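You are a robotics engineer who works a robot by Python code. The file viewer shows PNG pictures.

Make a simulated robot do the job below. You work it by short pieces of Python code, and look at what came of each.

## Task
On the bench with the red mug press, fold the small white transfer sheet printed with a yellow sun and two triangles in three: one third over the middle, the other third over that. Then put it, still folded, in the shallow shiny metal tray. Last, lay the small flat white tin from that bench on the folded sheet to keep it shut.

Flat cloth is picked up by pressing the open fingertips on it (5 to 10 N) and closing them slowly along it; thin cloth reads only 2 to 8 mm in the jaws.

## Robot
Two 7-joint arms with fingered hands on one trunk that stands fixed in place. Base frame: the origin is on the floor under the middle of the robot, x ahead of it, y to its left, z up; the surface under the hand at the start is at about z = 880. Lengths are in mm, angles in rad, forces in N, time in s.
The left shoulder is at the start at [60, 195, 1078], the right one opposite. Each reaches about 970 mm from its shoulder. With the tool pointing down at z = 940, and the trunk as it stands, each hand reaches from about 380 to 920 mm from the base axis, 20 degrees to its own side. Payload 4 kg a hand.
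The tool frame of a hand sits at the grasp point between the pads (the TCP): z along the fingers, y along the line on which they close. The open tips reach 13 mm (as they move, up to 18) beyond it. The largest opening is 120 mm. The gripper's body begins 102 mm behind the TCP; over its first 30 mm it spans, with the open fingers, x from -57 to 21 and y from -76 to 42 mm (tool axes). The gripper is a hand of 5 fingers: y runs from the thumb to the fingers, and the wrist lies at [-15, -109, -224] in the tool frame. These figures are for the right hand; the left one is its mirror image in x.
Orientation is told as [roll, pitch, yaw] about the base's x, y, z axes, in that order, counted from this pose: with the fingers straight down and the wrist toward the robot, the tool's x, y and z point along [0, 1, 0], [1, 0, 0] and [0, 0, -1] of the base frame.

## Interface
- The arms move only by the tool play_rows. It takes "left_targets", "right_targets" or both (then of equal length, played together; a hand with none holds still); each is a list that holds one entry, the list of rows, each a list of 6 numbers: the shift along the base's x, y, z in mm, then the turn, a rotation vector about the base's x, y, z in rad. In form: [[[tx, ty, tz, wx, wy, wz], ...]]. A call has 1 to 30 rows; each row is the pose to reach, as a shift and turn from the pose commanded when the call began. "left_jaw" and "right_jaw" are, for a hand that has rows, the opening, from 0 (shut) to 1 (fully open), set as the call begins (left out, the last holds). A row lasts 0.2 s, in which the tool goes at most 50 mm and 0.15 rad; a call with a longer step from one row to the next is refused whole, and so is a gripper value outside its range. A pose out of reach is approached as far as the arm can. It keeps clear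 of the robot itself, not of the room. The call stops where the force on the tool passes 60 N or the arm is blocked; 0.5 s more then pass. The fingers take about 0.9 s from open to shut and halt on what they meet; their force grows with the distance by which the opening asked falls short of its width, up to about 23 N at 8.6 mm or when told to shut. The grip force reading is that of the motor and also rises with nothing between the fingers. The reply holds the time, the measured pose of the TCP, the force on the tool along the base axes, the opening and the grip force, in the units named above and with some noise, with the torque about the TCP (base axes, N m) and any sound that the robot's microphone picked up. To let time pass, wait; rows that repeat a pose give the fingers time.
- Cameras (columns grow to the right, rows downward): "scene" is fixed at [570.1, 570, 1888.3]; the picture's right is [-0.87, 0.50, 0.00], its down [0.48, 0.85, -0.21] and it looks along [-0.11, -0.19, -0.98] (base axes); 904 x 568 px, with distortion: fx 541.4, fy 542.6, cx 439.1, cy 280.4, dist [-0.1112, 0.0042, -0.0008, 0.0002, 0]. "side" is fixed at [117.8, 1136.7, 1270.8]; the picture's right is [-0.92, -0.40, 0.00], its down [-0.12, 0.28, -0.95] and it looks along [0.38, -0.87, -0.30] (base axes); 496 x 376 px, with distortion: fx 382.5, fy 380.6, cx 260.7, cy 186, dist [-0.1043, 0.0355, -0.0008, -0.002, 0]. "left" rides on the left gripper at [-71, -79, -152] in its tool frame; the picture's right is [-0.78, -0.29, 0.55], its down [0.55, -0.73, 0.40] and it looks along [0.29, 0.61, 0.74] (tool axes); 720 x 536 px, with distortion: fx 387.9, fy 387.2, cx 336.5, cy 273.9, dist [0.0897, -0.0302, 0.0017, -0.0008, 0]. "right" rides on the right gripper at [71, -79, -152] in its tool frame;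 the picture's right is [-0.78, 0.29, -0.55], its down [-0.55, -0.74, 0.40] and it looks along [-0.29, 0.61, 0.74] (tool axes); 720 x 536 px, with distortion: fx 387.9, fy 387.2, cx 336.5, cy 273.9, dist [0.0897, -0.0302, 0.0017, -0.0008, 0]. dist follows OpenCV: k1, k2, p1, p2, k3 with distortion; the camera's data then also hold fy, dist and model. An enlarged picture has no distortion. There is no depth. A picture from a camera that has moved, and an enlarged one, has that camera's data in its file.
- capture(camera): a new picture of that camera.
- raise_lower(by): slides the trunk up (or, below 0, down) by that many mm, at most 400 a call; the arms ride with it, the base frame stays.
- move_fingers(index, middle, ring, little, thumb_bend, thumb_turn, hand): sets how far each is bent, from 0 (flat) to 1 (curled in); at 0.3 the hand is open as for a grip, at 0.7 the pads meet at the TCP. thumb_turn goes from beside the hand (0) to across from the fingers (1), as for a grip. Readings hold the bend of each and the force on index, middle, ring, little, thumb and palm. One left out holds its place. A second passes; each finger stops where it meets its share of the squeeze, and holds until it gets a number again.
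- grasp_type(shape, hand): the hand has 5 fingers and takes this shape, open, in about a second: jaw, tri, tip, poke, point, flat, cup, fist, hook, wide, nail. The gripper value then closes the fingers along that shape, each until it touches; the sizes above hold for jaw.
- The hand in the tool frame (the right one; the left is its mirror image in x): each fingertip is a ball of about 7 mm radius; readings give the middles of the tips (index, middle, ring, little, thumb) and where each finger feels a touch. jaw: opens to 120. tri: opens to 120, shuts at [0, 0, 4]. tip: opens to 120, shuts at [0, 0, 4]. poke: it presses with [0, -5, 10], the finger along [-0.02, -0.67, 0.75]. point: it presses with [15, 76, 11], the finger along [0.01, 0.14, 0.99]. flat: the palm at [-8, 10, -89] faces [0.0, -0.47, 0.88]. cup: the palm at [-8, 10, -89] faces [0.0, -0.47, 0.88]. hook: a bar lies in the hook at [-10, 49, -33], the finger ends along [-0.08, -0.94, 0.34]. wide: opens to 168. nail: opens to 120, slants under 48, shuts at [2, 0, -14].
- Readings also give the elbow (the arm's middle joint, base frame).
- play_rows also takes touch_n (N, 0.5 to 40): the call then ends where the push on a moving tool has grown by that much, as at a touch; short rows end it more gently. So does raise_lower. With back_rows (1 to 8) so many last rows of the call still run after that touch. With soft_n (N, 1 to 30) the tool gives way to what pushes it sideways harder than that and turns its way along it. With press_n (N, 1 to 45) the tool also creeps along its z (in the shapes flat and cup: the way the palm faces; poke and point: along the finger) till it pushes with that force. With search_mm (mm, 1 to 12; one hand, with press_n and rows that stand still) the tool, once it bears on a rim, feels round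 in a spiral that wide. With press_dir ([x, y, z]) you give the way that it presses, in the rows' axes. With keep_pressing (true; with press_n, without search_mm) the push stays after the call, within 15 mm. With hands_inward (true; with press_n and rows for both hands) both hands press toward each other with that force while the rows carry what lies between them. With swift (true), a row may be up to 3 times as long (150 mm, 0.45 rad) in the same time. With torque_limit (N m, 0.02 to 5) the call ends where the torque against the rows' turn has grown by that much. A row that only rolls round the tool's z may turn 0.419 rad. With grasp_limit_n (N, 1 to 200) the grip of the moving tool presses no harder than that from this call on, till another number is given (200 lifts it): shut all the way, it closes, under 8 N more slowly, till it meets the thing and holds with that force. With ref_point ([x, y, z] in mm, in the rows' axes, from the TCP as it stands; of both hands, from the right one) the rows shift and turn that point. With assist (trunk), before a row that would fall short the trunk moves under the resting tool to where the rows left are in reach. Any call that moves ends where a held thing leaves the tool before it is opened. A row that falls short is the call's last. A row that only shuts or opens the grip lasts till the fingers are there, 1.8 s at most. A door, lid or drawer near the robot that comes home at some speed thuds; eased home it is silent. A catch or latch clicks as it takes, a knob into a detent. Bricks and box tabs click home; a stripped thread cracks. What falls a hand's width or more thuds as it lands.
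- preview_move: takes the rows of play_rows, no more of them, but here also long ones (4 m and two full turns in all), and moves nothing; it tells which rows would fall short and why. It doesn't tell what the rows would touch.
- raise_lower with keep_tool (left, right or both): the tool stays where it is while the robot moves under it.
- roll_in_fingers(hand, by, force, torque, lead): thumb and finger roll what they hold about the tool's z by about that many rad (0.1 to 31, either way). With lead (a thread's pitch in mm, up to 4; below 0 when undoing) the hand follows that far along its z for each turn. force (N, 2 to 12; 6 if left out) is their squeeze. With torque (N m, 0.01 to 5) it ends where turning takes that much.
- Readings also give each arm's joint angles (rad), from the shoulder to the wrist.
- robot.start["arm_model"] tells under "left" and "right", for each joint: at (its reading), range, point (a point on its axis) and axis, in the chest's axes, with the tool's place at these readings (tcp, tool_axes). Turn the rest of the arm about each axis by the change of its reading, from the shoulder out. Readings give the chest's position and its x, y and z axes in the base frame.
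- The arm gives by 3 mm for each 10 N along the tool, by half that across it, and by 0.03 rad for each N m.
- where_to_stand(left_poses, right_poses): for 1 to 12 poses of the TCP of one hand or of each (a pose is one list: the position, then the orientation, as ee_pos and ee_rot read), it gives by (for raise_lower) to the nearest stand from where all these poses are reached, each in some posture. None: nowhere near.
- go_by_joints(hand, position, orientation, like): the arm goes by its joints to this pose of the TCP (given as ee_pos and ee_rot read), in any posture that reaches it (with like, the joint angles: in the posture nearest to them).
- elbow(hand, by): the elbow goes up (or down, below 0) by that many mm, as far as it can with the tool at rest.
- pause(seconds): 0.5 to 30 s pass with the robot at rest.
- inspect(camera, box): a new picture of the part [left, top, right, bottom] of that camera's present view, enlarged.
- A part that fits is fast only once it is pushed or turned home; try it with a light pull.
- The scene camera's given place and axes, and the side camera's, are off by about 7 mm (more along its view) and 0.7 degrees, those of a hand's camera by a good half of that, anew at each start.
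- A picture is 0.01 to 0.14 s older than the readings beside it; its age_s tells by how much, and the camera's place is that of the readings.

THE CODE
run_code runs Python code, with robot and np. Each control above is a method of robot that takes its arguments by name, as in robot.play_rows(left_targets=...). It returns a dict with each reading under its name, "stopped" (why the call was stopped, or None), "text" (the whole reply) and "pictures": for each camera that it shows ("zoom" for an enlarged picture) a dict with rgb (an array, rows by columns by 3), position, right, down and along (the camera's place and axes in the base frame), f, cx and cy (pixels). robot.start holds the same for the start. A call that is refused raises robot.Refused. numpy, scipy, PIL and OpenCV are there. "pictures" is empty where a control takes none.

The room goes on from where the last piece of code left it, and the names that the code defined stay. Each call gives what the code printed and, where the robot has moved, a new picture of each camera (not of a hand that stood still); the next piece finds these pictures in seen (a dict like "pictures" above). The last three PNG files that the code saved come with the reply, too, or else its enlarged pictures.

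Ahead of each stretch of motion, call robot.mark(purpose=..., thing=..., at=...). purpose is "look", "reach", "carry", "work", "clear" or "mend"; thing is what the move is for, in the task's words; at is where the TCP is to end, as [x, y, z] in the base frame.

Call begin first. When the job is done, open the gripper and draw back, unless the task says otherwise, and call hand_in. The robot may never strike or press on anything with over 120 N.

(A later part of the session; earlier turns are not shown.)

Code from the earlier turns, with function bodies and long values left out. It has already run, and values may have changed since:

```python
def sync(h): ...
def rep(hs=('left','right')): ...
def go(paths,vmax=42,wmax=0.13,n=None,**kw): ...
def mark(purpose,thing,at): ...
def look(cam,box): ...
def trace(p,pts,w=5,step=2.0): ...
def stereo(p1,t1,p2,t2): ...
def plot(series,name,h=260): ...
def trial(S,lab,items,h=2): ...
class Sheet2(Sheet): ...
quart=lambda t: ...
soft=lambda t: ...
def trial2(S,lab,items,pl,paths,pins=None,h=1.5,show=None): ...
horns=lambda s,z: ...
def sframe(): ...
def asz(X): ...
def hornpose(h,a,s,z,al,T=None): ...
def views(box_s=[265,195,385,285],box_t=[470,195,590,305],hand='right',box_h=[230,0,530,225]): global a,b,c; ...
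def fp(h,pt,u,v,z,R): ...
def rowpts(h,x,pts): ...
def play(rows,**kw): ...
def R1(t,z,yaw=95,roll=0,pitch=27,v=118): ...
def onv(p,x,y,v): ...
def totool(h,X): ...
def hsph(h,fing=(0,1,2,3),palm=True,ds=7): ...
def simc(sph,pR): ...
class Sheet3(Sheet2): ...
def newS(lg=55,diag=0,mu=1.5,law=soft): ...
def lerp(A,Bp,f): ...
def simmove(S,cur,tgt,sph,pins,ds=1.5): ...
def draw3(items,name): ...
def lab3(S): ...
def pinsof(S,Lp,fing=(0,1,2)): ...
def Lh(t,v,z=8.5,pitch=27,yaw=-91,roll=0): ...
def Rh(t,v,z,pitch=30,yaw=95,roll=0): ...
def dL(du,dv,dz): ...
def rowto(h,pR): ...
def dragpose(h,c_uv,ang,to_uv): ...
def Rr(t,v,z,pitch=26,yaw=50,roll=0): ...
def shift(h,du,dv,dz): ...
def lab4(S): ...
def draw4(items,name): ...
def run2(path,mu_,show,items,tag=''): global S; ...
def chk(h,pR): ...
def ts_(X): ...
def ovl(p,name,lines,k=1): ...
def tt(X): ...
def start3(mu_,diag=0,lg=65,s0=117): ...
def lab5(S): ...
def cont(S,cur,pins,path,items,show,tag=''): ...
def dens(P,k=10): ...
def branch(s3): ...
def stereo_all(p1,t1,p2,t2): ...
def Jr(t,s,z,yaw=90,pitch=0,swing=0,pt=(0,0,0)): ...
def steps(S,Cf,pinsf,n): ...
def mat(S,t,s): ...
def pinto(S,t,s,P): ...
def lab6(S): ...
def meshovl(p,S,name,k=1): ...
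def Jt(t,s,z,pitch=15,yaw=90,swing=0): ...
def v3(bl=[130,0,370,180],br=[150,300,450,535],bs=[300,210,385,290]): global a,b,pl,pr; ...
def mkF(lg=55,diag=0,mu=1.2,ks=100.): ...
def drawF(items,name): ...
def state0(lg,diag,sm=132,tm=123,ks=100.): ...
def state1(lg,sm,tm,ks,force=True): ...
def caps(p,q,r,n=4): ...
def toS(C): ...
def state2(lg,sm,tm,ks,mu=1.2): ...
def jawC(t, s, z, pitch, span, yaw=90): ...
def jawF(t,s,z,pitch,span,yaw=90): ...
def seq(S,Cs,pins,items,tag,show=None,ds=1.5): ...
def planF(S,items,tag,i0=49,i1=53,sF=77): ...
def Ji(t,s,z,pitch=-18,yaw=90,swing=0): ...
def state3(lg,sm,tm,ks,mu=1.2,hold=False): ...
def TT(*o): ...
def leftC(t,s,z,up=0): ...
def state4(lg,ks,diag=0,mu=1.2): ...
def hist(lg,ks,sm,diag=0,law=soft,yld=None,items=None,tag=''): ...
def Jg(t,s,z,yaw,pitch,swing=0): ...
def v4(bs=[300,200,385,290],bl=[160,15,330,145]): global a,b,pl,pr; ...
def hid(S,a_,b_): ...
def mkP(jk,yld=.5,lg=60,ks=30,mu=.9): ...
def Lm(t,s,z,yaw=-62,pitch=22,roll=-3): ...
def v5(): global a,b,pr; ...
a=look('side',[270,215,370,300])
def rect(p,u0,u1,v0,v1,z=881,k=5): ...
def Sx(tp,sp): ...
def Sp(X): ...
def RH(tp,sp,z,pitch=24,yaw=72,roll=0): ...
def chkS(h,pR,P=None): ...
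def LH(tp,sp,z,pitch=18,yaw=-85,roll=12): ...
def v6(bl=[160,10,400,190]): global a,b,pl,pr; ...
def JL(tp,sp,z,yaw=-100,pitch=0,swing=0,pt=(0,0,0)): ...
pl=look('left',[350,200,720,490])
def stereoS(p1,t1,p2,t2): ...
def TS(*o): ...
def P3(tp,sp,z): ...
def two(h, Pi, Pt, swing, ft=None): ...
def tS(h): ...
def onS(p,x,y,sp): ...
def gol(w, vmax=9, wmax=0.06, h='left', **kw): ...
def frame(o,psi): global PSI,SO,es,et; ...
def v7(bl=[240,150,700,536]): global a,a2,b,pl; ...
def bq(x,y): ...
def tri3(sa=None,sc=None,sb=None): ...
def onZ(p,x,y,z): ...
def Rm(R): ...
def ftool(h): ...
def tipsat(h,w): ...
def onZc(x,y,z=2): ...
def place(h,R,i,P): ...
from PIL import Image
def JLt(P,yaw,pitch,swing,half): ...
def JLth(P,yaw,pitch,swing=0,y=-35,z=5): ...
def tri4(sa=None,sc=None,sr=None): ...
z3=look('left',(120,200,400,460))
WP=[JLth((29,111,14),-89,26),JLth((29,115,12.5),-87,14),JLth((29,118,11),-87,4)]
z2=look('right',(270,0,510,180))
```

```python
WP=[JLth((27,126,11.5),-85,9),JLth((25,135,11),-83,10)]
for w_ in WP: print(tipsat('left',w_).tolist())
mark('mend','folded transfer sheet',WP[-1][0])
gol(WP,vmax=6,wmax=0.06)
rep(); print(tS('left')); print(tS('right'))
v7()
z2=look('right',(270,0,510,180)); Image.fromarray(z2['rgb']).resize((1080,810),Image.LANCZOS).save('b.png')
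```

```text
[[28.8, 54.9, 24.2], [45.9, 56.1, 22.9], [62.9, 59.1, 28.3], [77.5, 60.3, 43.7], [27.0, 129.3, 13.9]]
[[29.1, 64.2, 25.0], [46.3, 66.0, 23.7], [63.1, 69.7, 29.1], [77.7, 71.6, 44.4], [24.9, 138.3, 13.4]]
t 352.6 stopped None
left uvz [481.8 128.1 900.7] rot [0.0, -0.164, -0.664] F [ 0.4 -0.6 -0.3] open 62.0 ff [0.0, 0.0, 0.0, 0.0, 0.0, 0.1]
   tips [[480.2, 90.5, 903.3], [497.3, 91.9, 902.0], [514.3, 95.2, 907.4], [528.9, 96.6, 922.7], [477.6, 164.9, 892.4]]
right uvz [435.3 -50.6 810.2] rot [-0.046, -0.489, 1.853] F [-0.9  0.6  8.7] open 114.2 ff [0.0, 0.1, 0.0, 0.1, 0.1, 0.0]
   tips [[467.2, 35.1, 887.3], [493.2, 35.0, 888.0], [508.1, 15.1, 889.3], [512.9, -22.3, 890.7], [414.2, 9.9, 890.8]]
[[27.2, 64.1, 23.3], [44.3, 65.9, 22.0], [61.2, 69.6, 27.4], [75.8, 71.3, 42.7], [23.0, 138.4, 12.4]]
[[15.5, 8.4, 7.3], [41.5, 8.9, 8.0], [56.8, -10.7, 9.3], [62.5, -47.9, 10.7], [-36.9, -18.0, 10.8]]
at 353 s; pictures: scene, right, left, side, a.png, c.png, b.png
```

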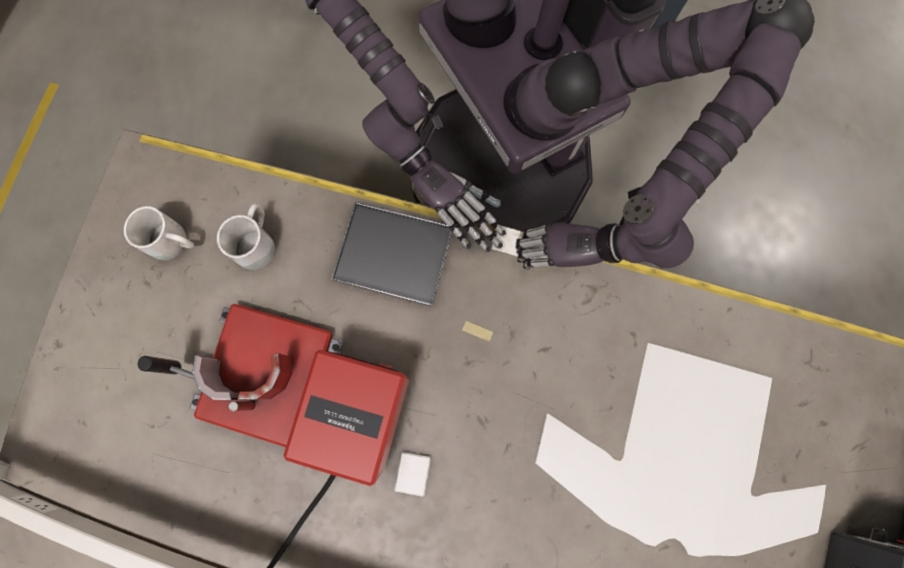

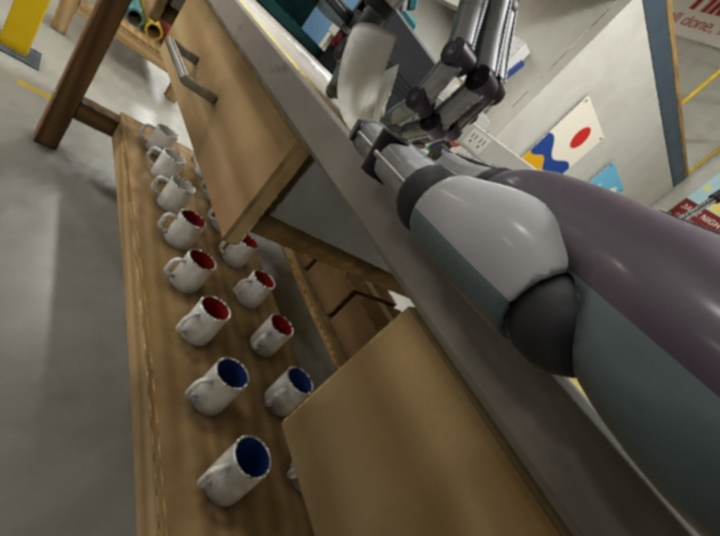

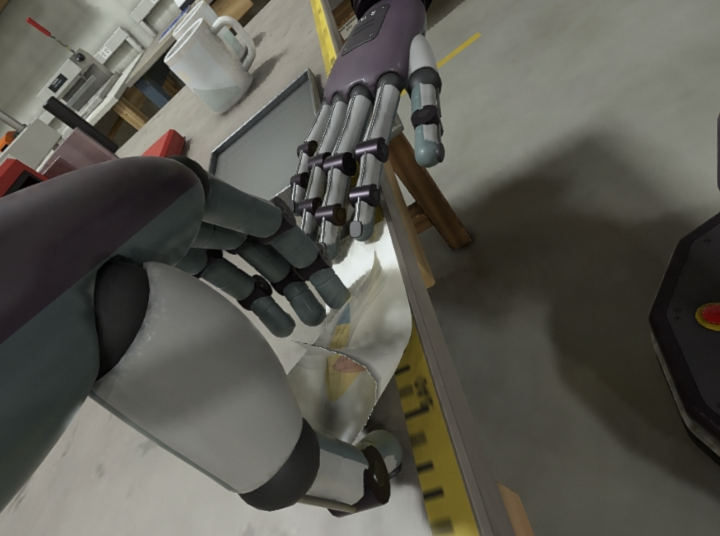

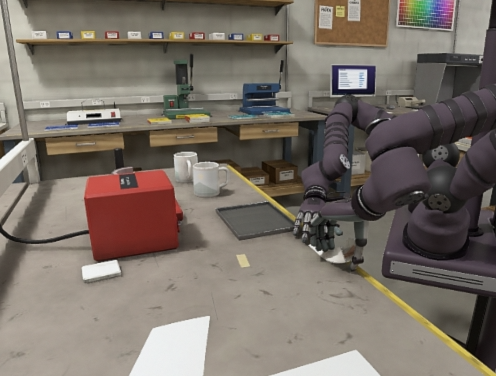

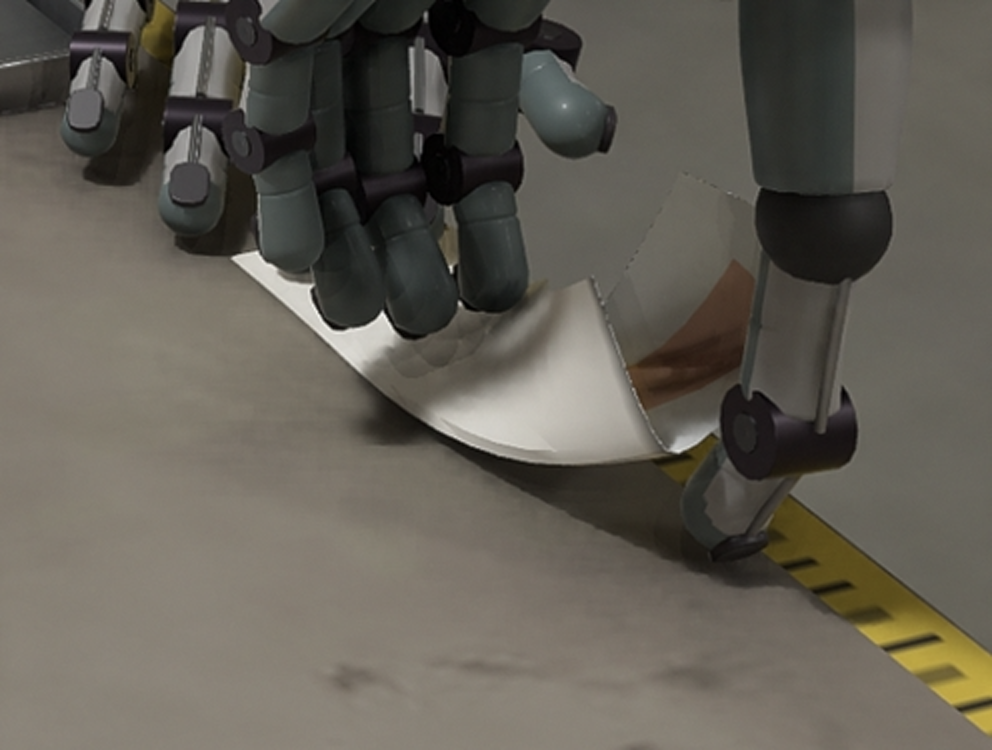

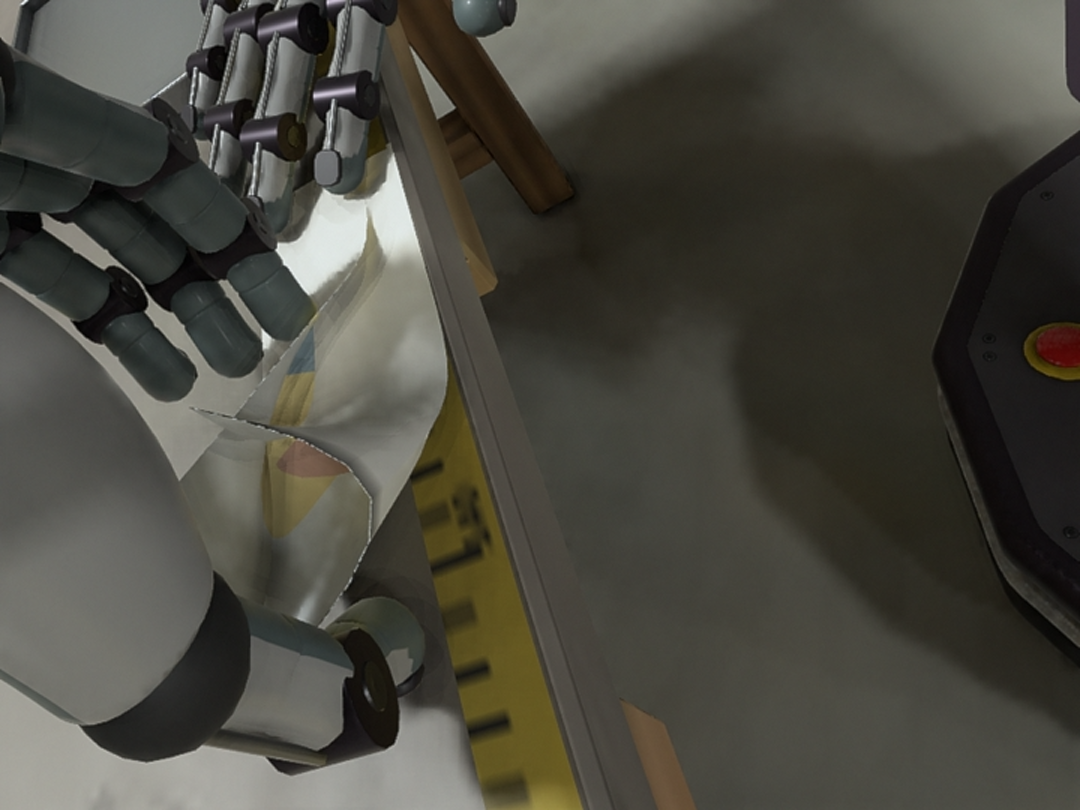

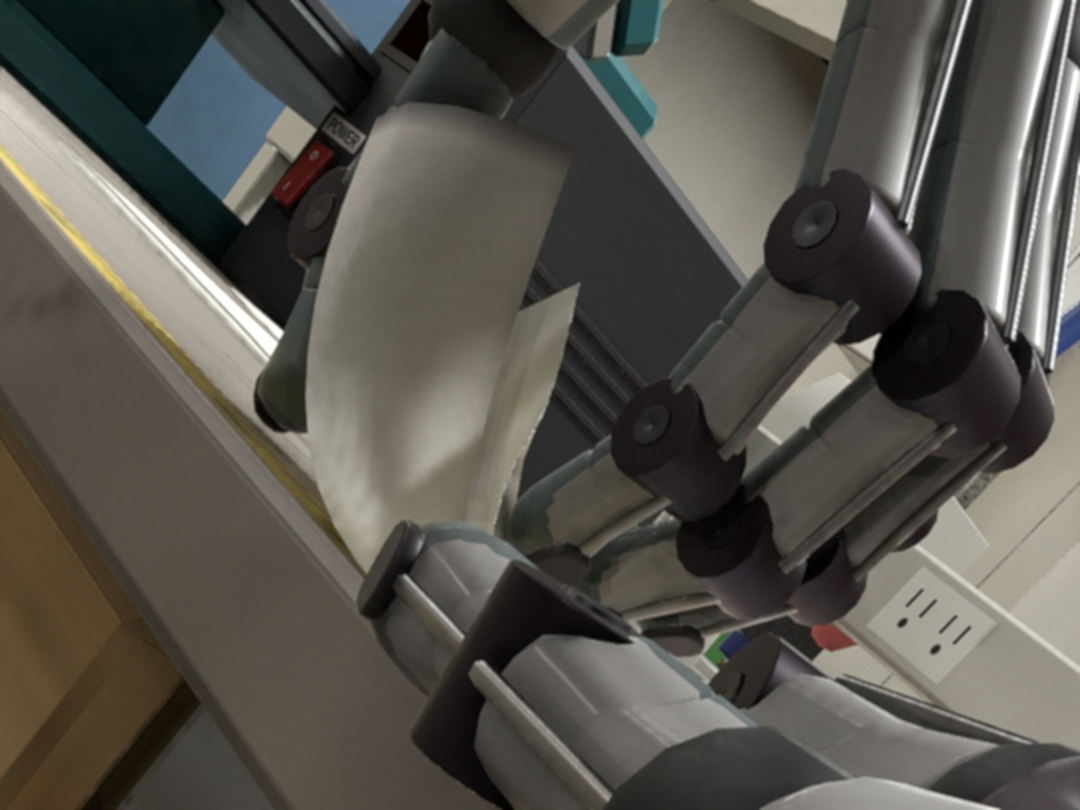

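```python
WP=[JLth((26,137,10),-85.5,4),JLth((27,138,9.5),-88,0)]
for w_ in WP: print(tipsat('left',w_).tolist())
mark('reach','folded transfer sheet',WP[-1][0])
gol(WP,vmax=5,wmax=0.05)
rep(); print(tS('left')); print(tS('right'))
v7()
z2=look('right',(270,0,510,180)); Image.fromarray(z2['rgb']).resize((1080,810),Image.LANCZOS).save('b.png')
```

```text
[[27.2, 65.0, 16.5], [44.3, 66.2, 15.2], [61.4, 68.6, 20.6], [76.2, 68.4, 35.9], [26.0, 140.1, 12.7]]
[[25.0, 65.7, 11.0], [42.3, 66.2, 9.6], [59.4, 67.5, 15.1], [74.2, 65.6, 30.2], [27.1, 140.9, 12.4]]
t 354.3 stopped None
left uvz [482.  127.2 892.3] rot [-0.002, 0.003, -0.754] F [-0.1 -0.9  3.4] open 57.4 ff [0.0, 0.1, 0.0, 0.0, 0.0, 0.0]
   tips [[477.1, 92.8, 887.8], [493.7, 92.0, 887.5], [511.3, 95.8, 892.1], [525.8, 94.0, 906.7], [481.0, 160.4, 888.9]]
right uvz [435.  -52.6 808.8] rot [-0.047, -0.49, 1.852] F [-1.5 -0.2  8.2] open 0.1 ff [0.1, 0.0, 0.0, 0.0, 0.0, 0.1]
   tips [[466.9, 33.0, 886.0], [493.0, 32.9, 886.7], [507.8, 13.0, 888.0], [512.6, -24.4, 889.4], [413.9, 7.9, 889.4]]
[[24.1, 66.3, 7.8], [40.7, 65.9, 7.5], [58.2, 70.1, 12.1], [72.8, 68.6, 26.7], [26.5, 134.0, 8.9]]
[[15.3, 6.3, 6.0], [41.3, 6.8, 6.7], [56.6, -12.8, 8.0], [62.2, -50.1, 9.4], [-37.2, -20.0, 9.4]]
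at 354 s; pictures: scene, right, left, side, a.png, c.png, b.png
```

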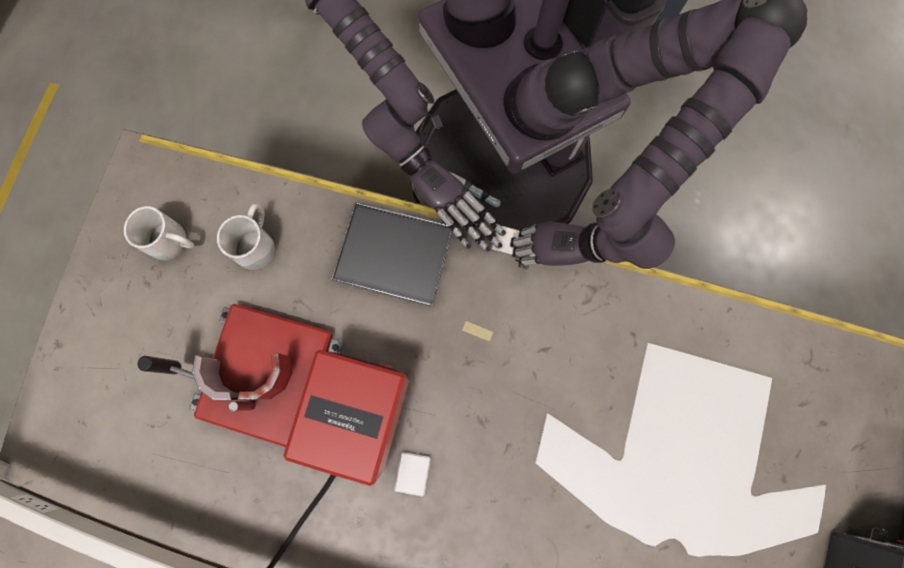

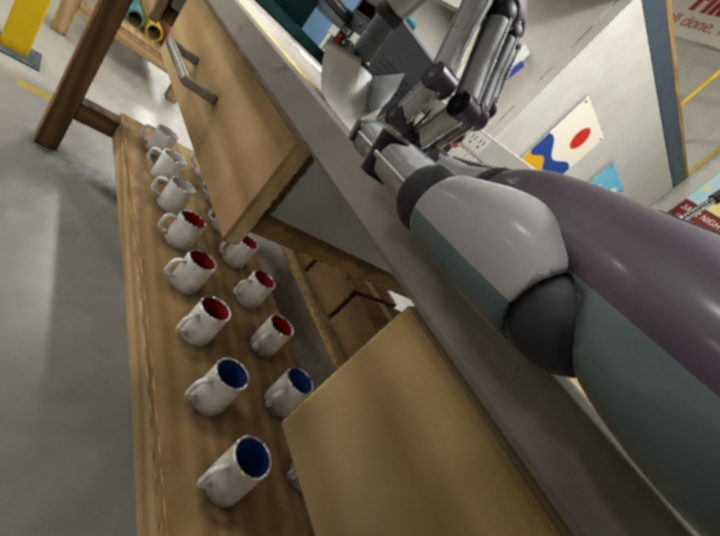

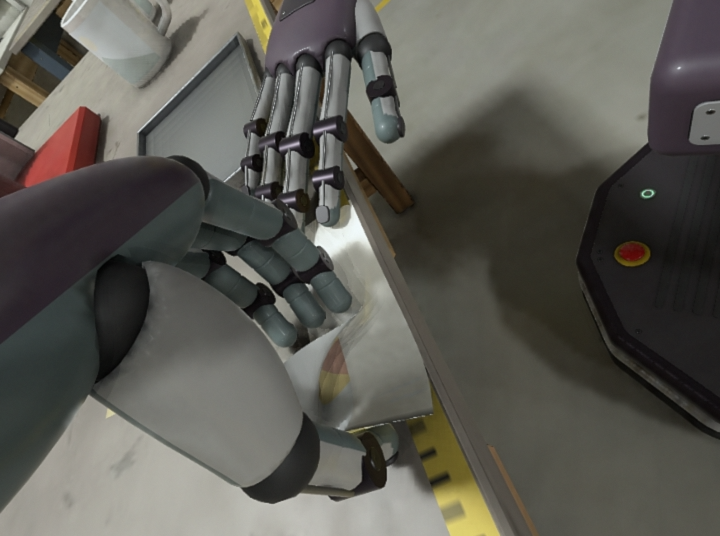

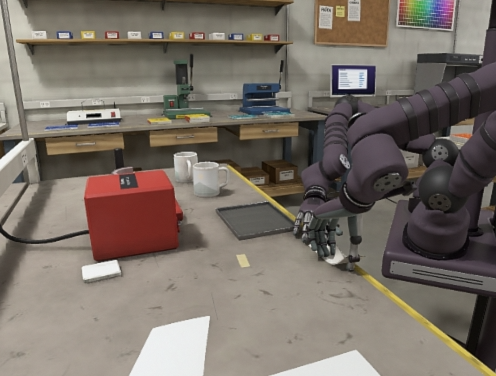

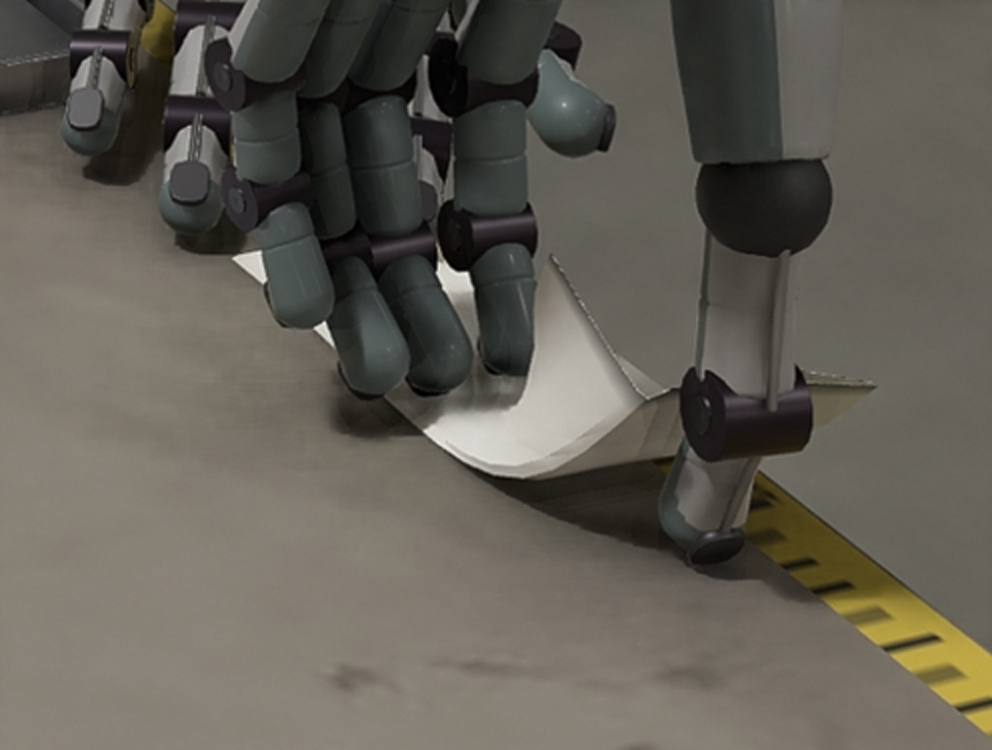

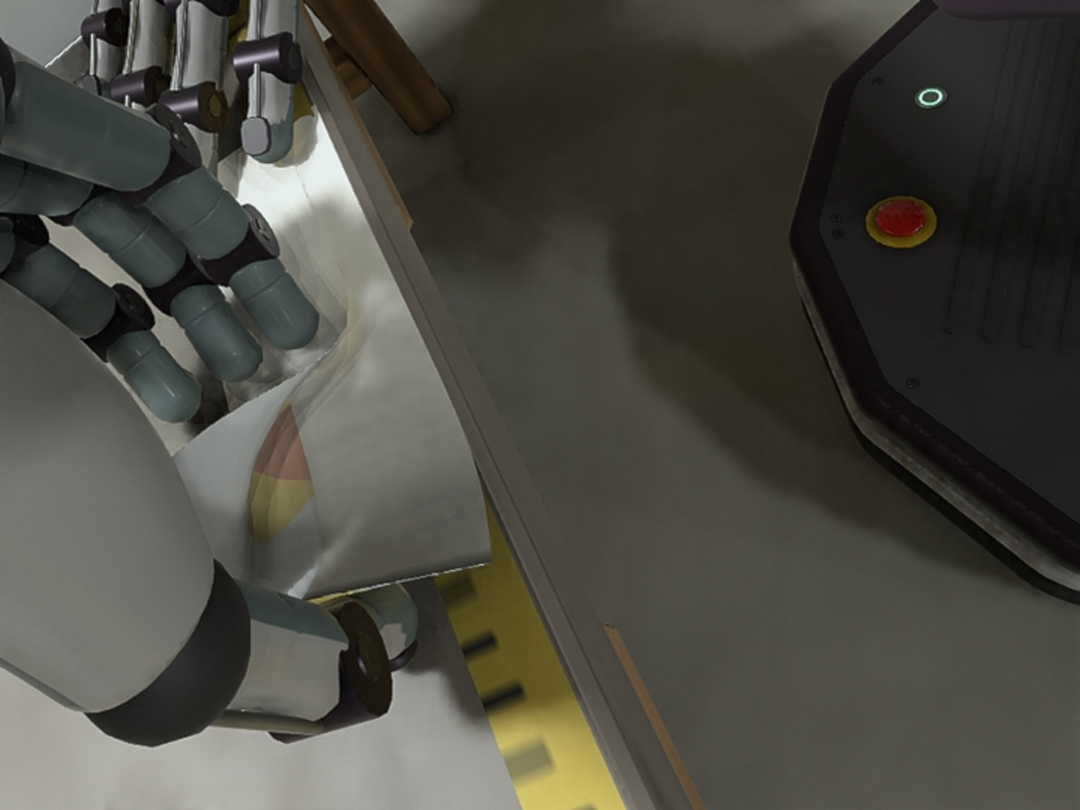

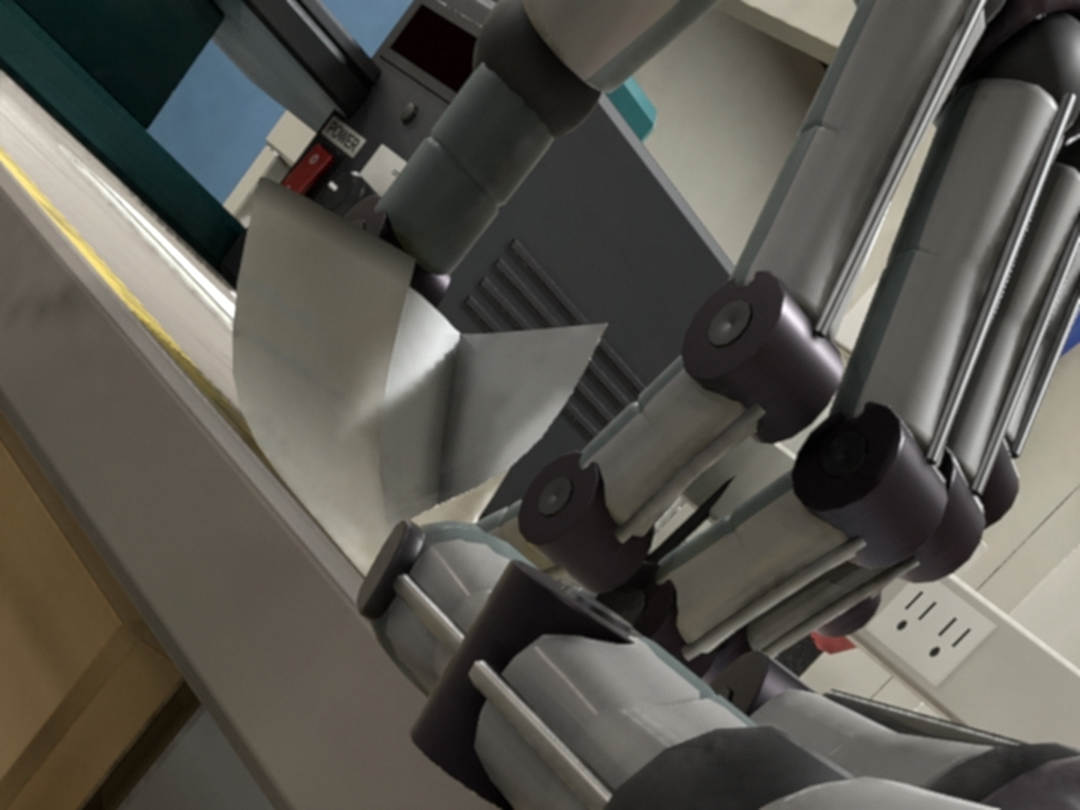

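```python
def JLf(P,pitch,D,yaw=-90,swing=0): return JL(*P,yaw=yaw,pitch=pitch,swing=swing,pt=(0,D/2,5))
mark('reach','folded transfer sheet',JLf((29,59,31),37,15)[0])
go({'left':[JLf((30,66,13),2.5,72,-88.5),JLf((29.5,65,19),7,72,-89)]},vmax=5,wmax=0.05)
print(tS('left'))
go({'left':[JLf((29,64,24),13,57)]},n=3,left_jaw=0.36,grasp_limit_n=8)
rep(['left']); print(tS('left'))
v7()
z2=look('right',(270,0,510,180)); Image.fromarray(z2['rgb']).resize((1080,810),Image.LANCZOS).save('b.png')
```

```text
[[22.6, 67.0, 17.6], [40.1, 68.2, 18.4], [55.7, 74.1, 21.4], [71.1, 73.1, 36.3], [26.4, 132.5, 10.9]]
STOP: stopped in row 3 (left hand): the held thing left the tool; the commanded pose is now the measured one
t 357.2 stopped stopped in row 3 (left hand): the held thing left the tool; the commanded pose is now the measured one
left uvz [479.2 119.7 901. ] rot [-0.004, -0.214, -0.782] F [-0.1 -0.2 -0.3] open 42.1 ff [0.0, 0.1, 0.0, 0.0, 0.1, 0.1]
   tips [[473.5, 91.2, 902.7], [490.2, 89.4, 902.2], [506.7, 91.5, 907.2], [521.8, 92.1, 921.9], [478.9, 148.9, 890.8]]
[[20.5, 64.6, 22.7], [37.3, 63.2, 22.2], [53.7, 65.7, 27.2], [68.8, 66.6, 41.9], [24.6, 122.4, 10.8]]
at 357 s; pictures: scene, right, left, side, a.png, c.png, b.png
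```

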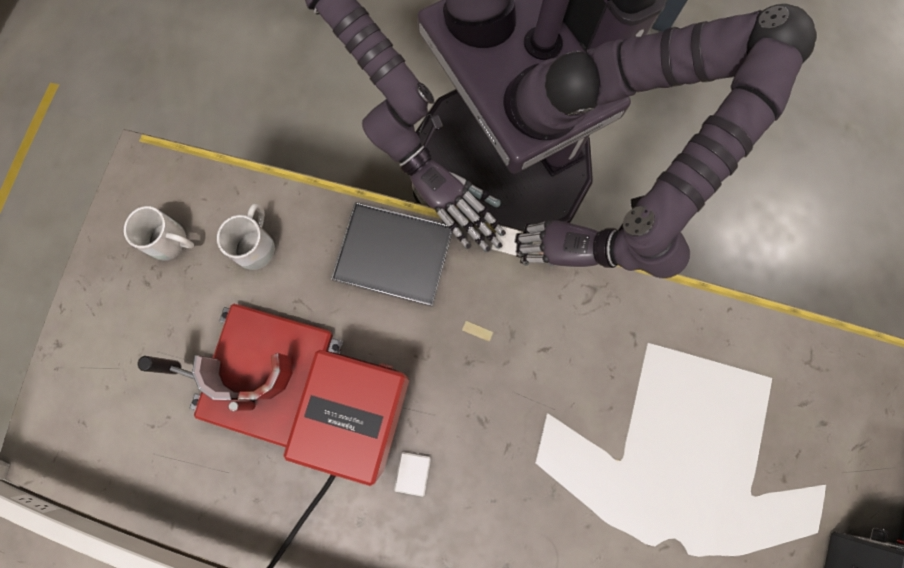

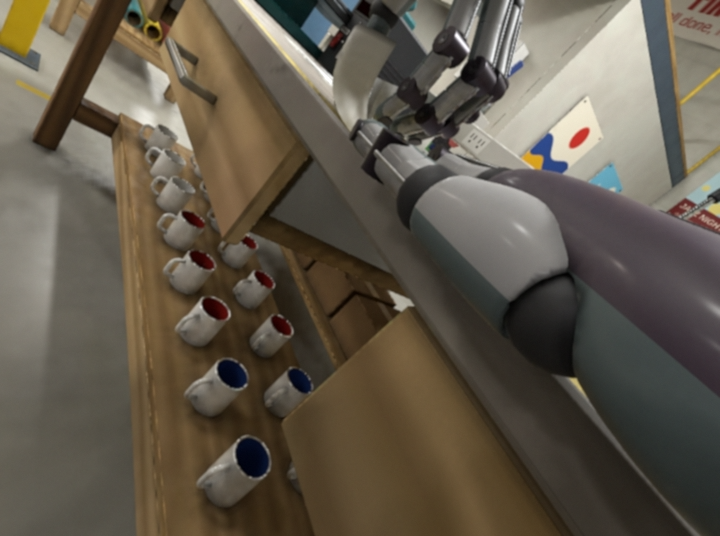

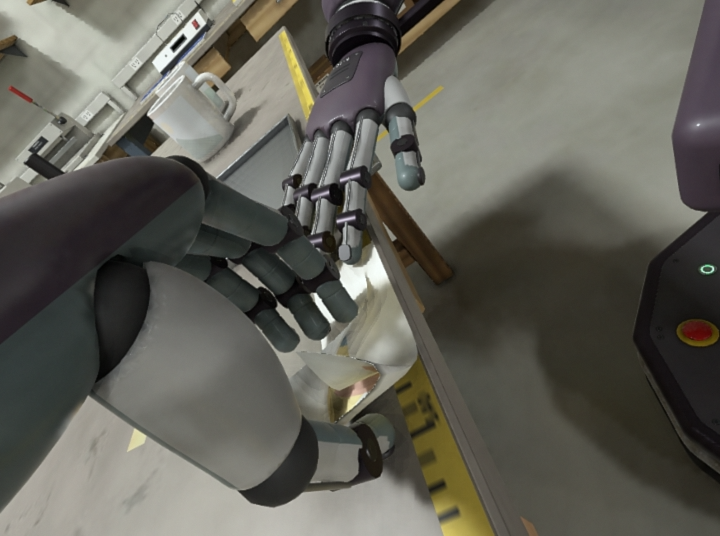

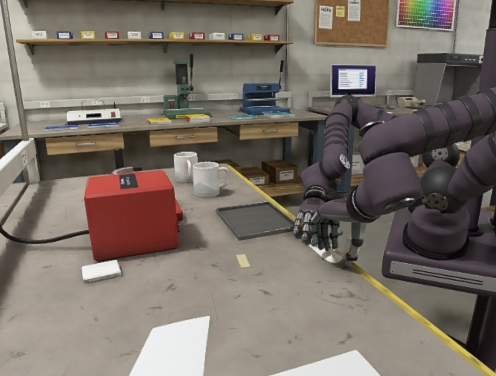

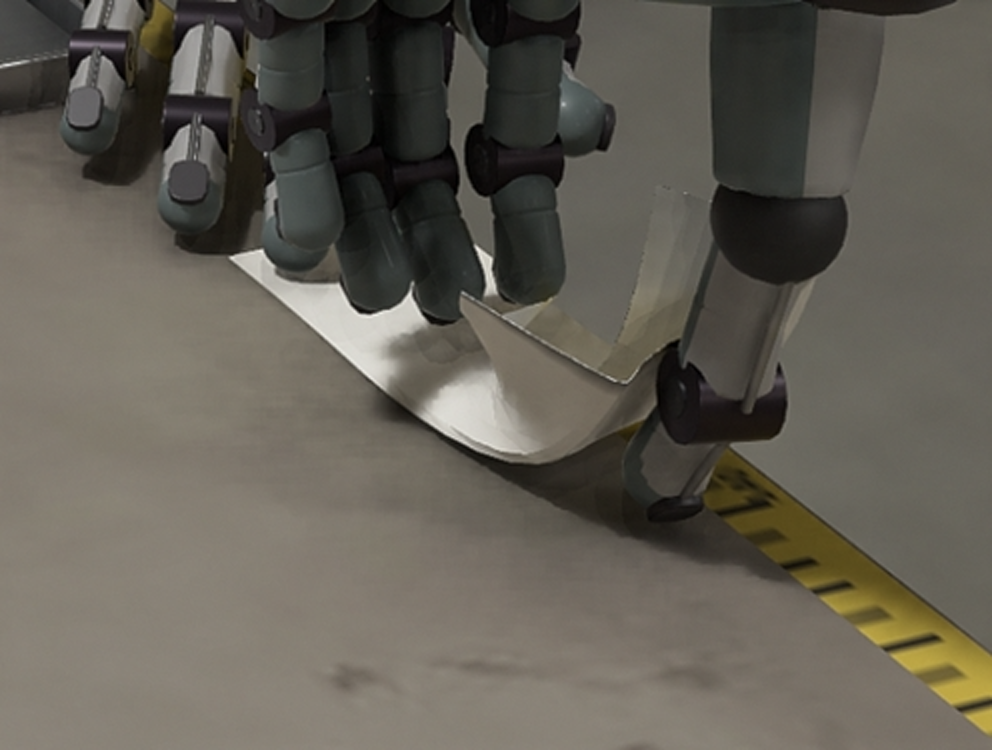

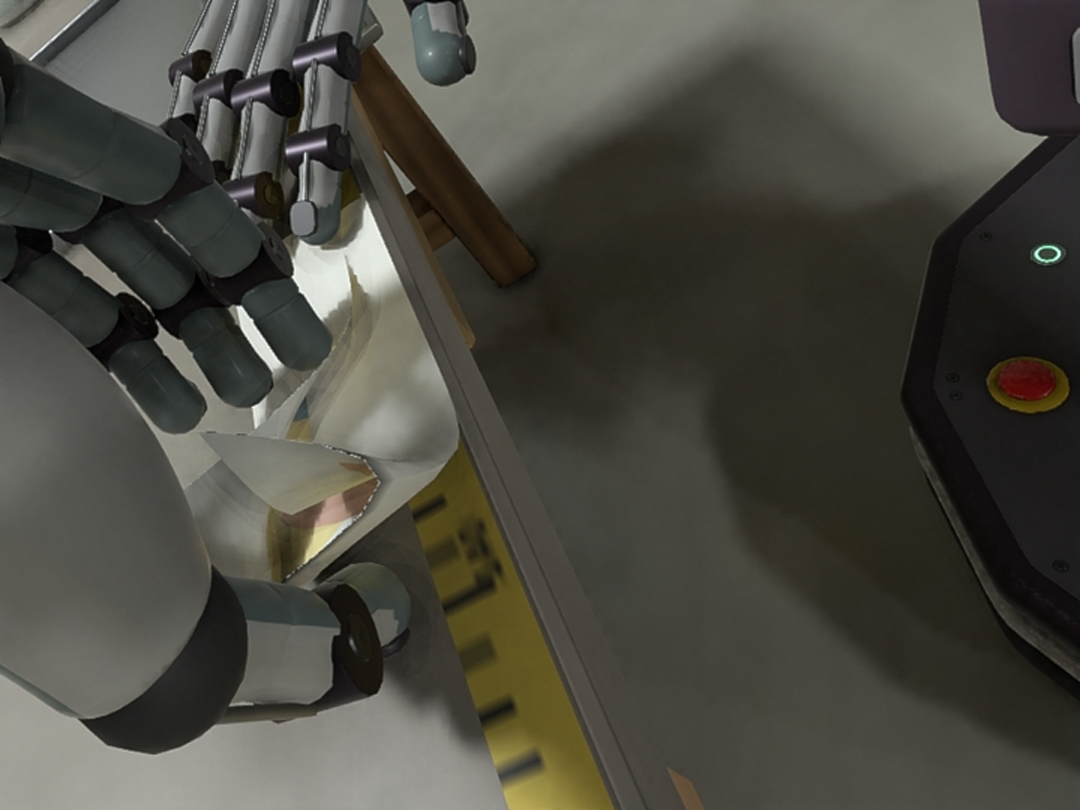

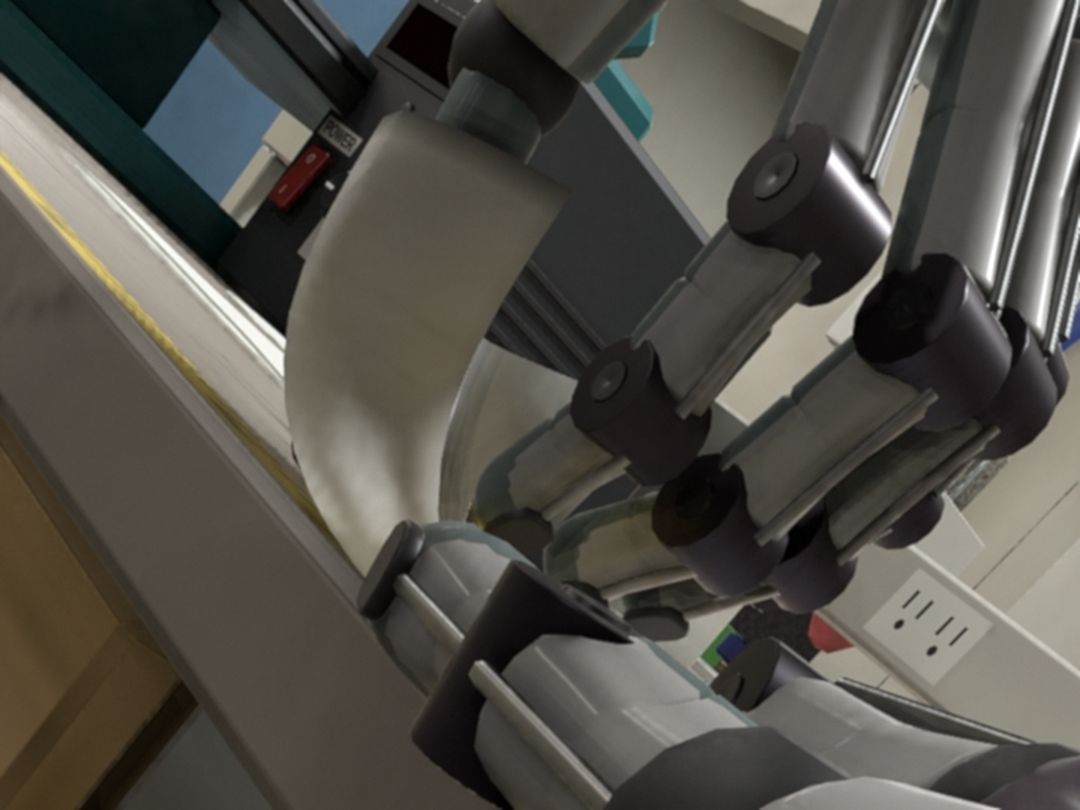

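```python
sync('left')
WP=[JLf((33,68,27),11,57,-84),JLf((34,75,31),9,57,-82)]
for w_ in WP: print(tipsat('left',w_).tolist())
mark('reach','folded transfer sheet',JLf((29,100,44),38,15)[0])
gol(WP,vmax=5,wmax=0.05)
rep(['left']); print(tS('left'))
v7()
z2=look('right',(270,0,510,180)); Image.fromarray(z2['rgb']).resize((1080,810),Image.LANCZOS).save('b.png')
```

```text
[[27.2, 67.7, 27.5], [44.0, 68.0, 27.1], [60.1, 71.9, 32.2], [74.9, 74.1, 46.9], [25.3, 125.9, 16.9]]
[[28.2, 74.4, 31.5], [45.0, 75.4, 31.0], [61.0, 79.8, 36.2], [75.9, 81.9, 50.9], [24.3, 132.8, 22.9]]
t 358.6 stopped None
left uvz [483.7 127.2 912.2] rot [0.003, -0.156, -0.646] F [ 0.4  0.4 -0.6] open 42.0 ff [0.0, 0.0, 0.0, 0.1, 0.0, 0.0]
   tips [[482.0, 98.1, 912.2], [498.8, 98.7, 911.7], [514.8, 102.7, 917.0], [529.7, 104.5, 931.8], [479.1, 155.8, 903.1]]
[[28.9, 71.7, 32.2], [45.7, 72.7, 31.7], [61.6, 77.1, 37.0], [76.4, 79.2, 51.8], [24.7, 129.3, 23.1]]
at 359 s; pictures: scene, left, side, a.png, c.png, b.png
```

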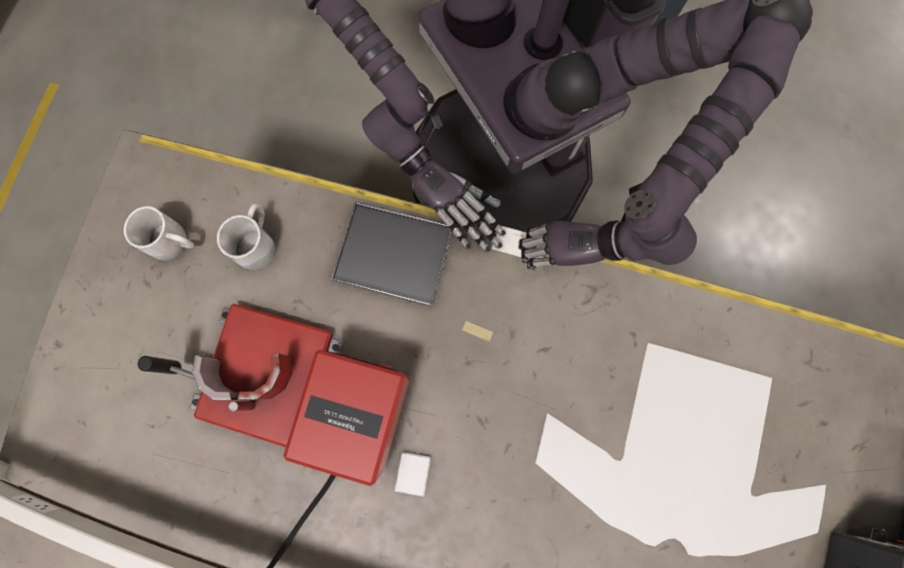

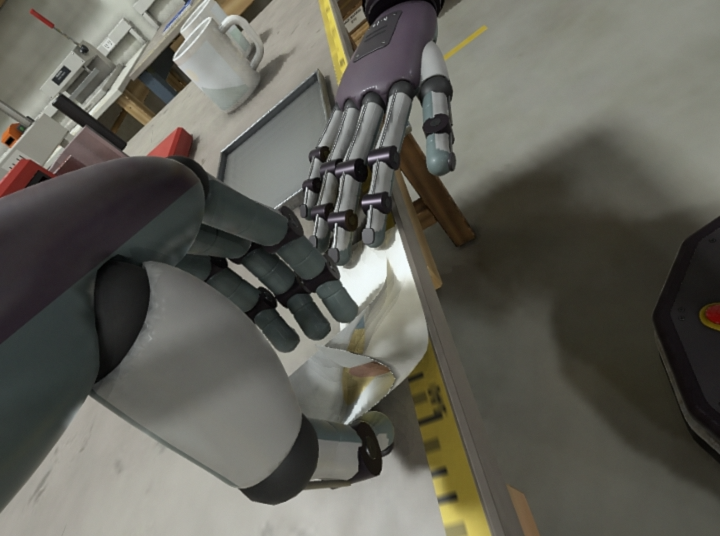

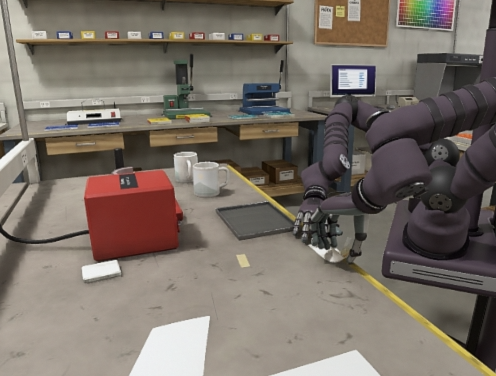

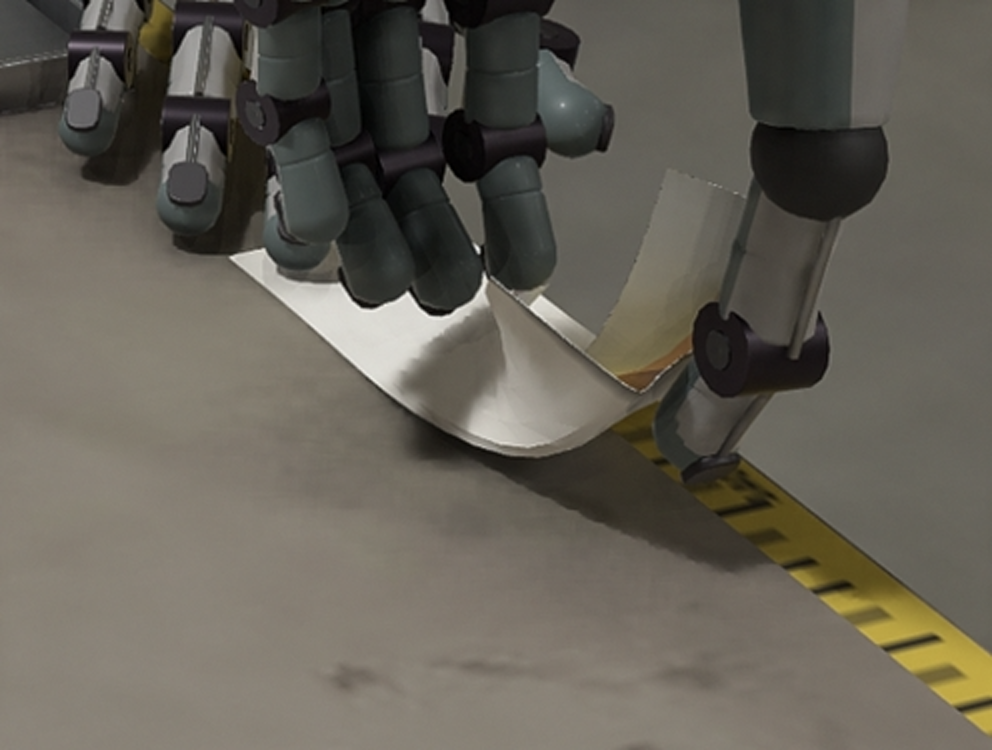

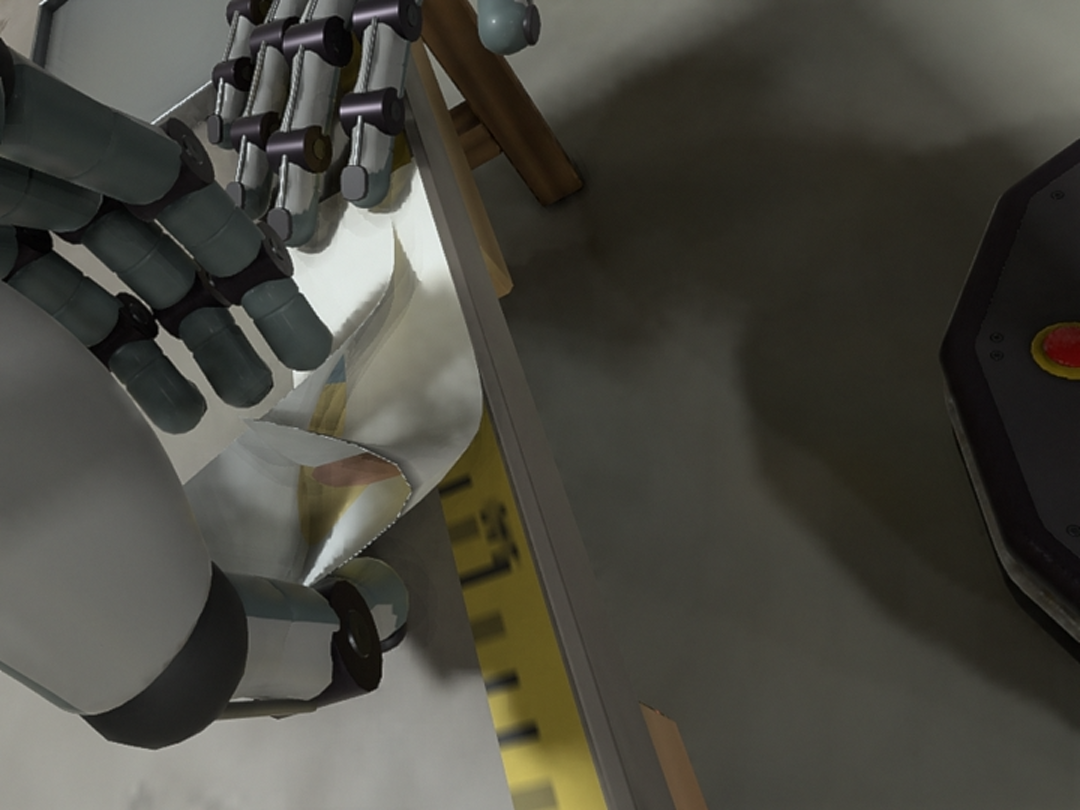

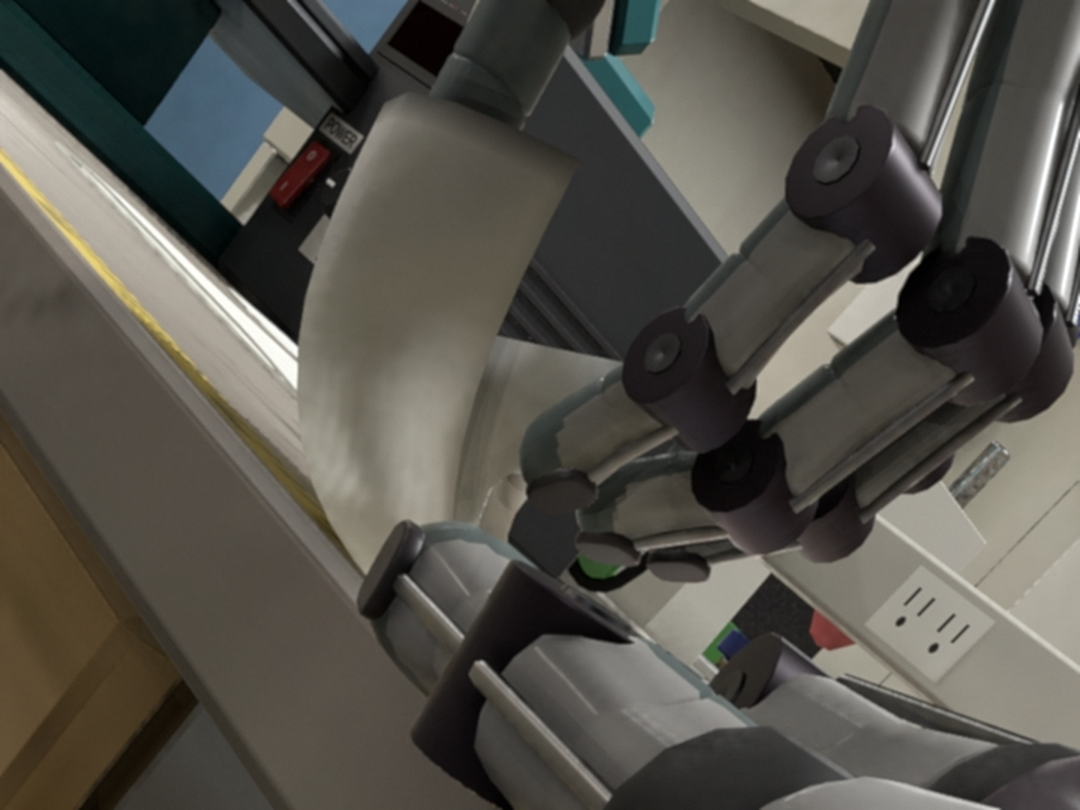

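```python
print('flap1 L',tri4((667,170),(246,420),(578,160)))
print('V L',tri4(None,(409,487),(400,97)))
print('crease L',[onS(a,640/2,390/2,s_) for s_ in (120,125,130,135,140)])
print('flap2 corner',[onS(a,490/2,280/2,s_) for s_ in (100,105,110,115,120)])
print('crease',[onS(a,x/2,y/2,s_) for x,y,s_ in ((400,400,78),(470,447,100),(520,457,112),(580,437,124))])
print('edge kink',tri4(None,(340,356),(518,477)))
sc=look('scene',(485,215,595,325)); Image.fromarray(rect(sc,436,586,0,210,881,4.5)).save('b.png')
z3=look('side',(312,228,360,270)); Image.fromarray(z3['rgb']).resize((1116,976),Image.LANCZOS).save('a.png')
```

```text
flap1 L ([23.8, 109.6, 65.1], [3.0, 1.0, 3.7])
V L ([2.8, 125.0, 52.1], [3.0, 3.0])
crease L [[29.3, 120.0, 27.1], [32.7, 125.0, 30.3], [36.1, 130.0, 33.4], [39.3, 135.0, 36.6], [42.7, 140.0, 39.7]]
flap2 corner [[49.5, 100.0, 43.0], [52.6, 105.0, 45.9], [55.7, 110.0, 48.9], [58.8, 115.0, 51.8], [61.8, 120.0, 54.7]]
crease [[53.9, 78.0, 8.3], [51.5, 100.0, 9.4], [48.4, 112.0, 13.0], [43.8, 124.0, 22.4]]
edge kink ([27.4, 70.7, 23.5], [2.9, 2.9])
at 359 s; pictures: b.png, a.png
```

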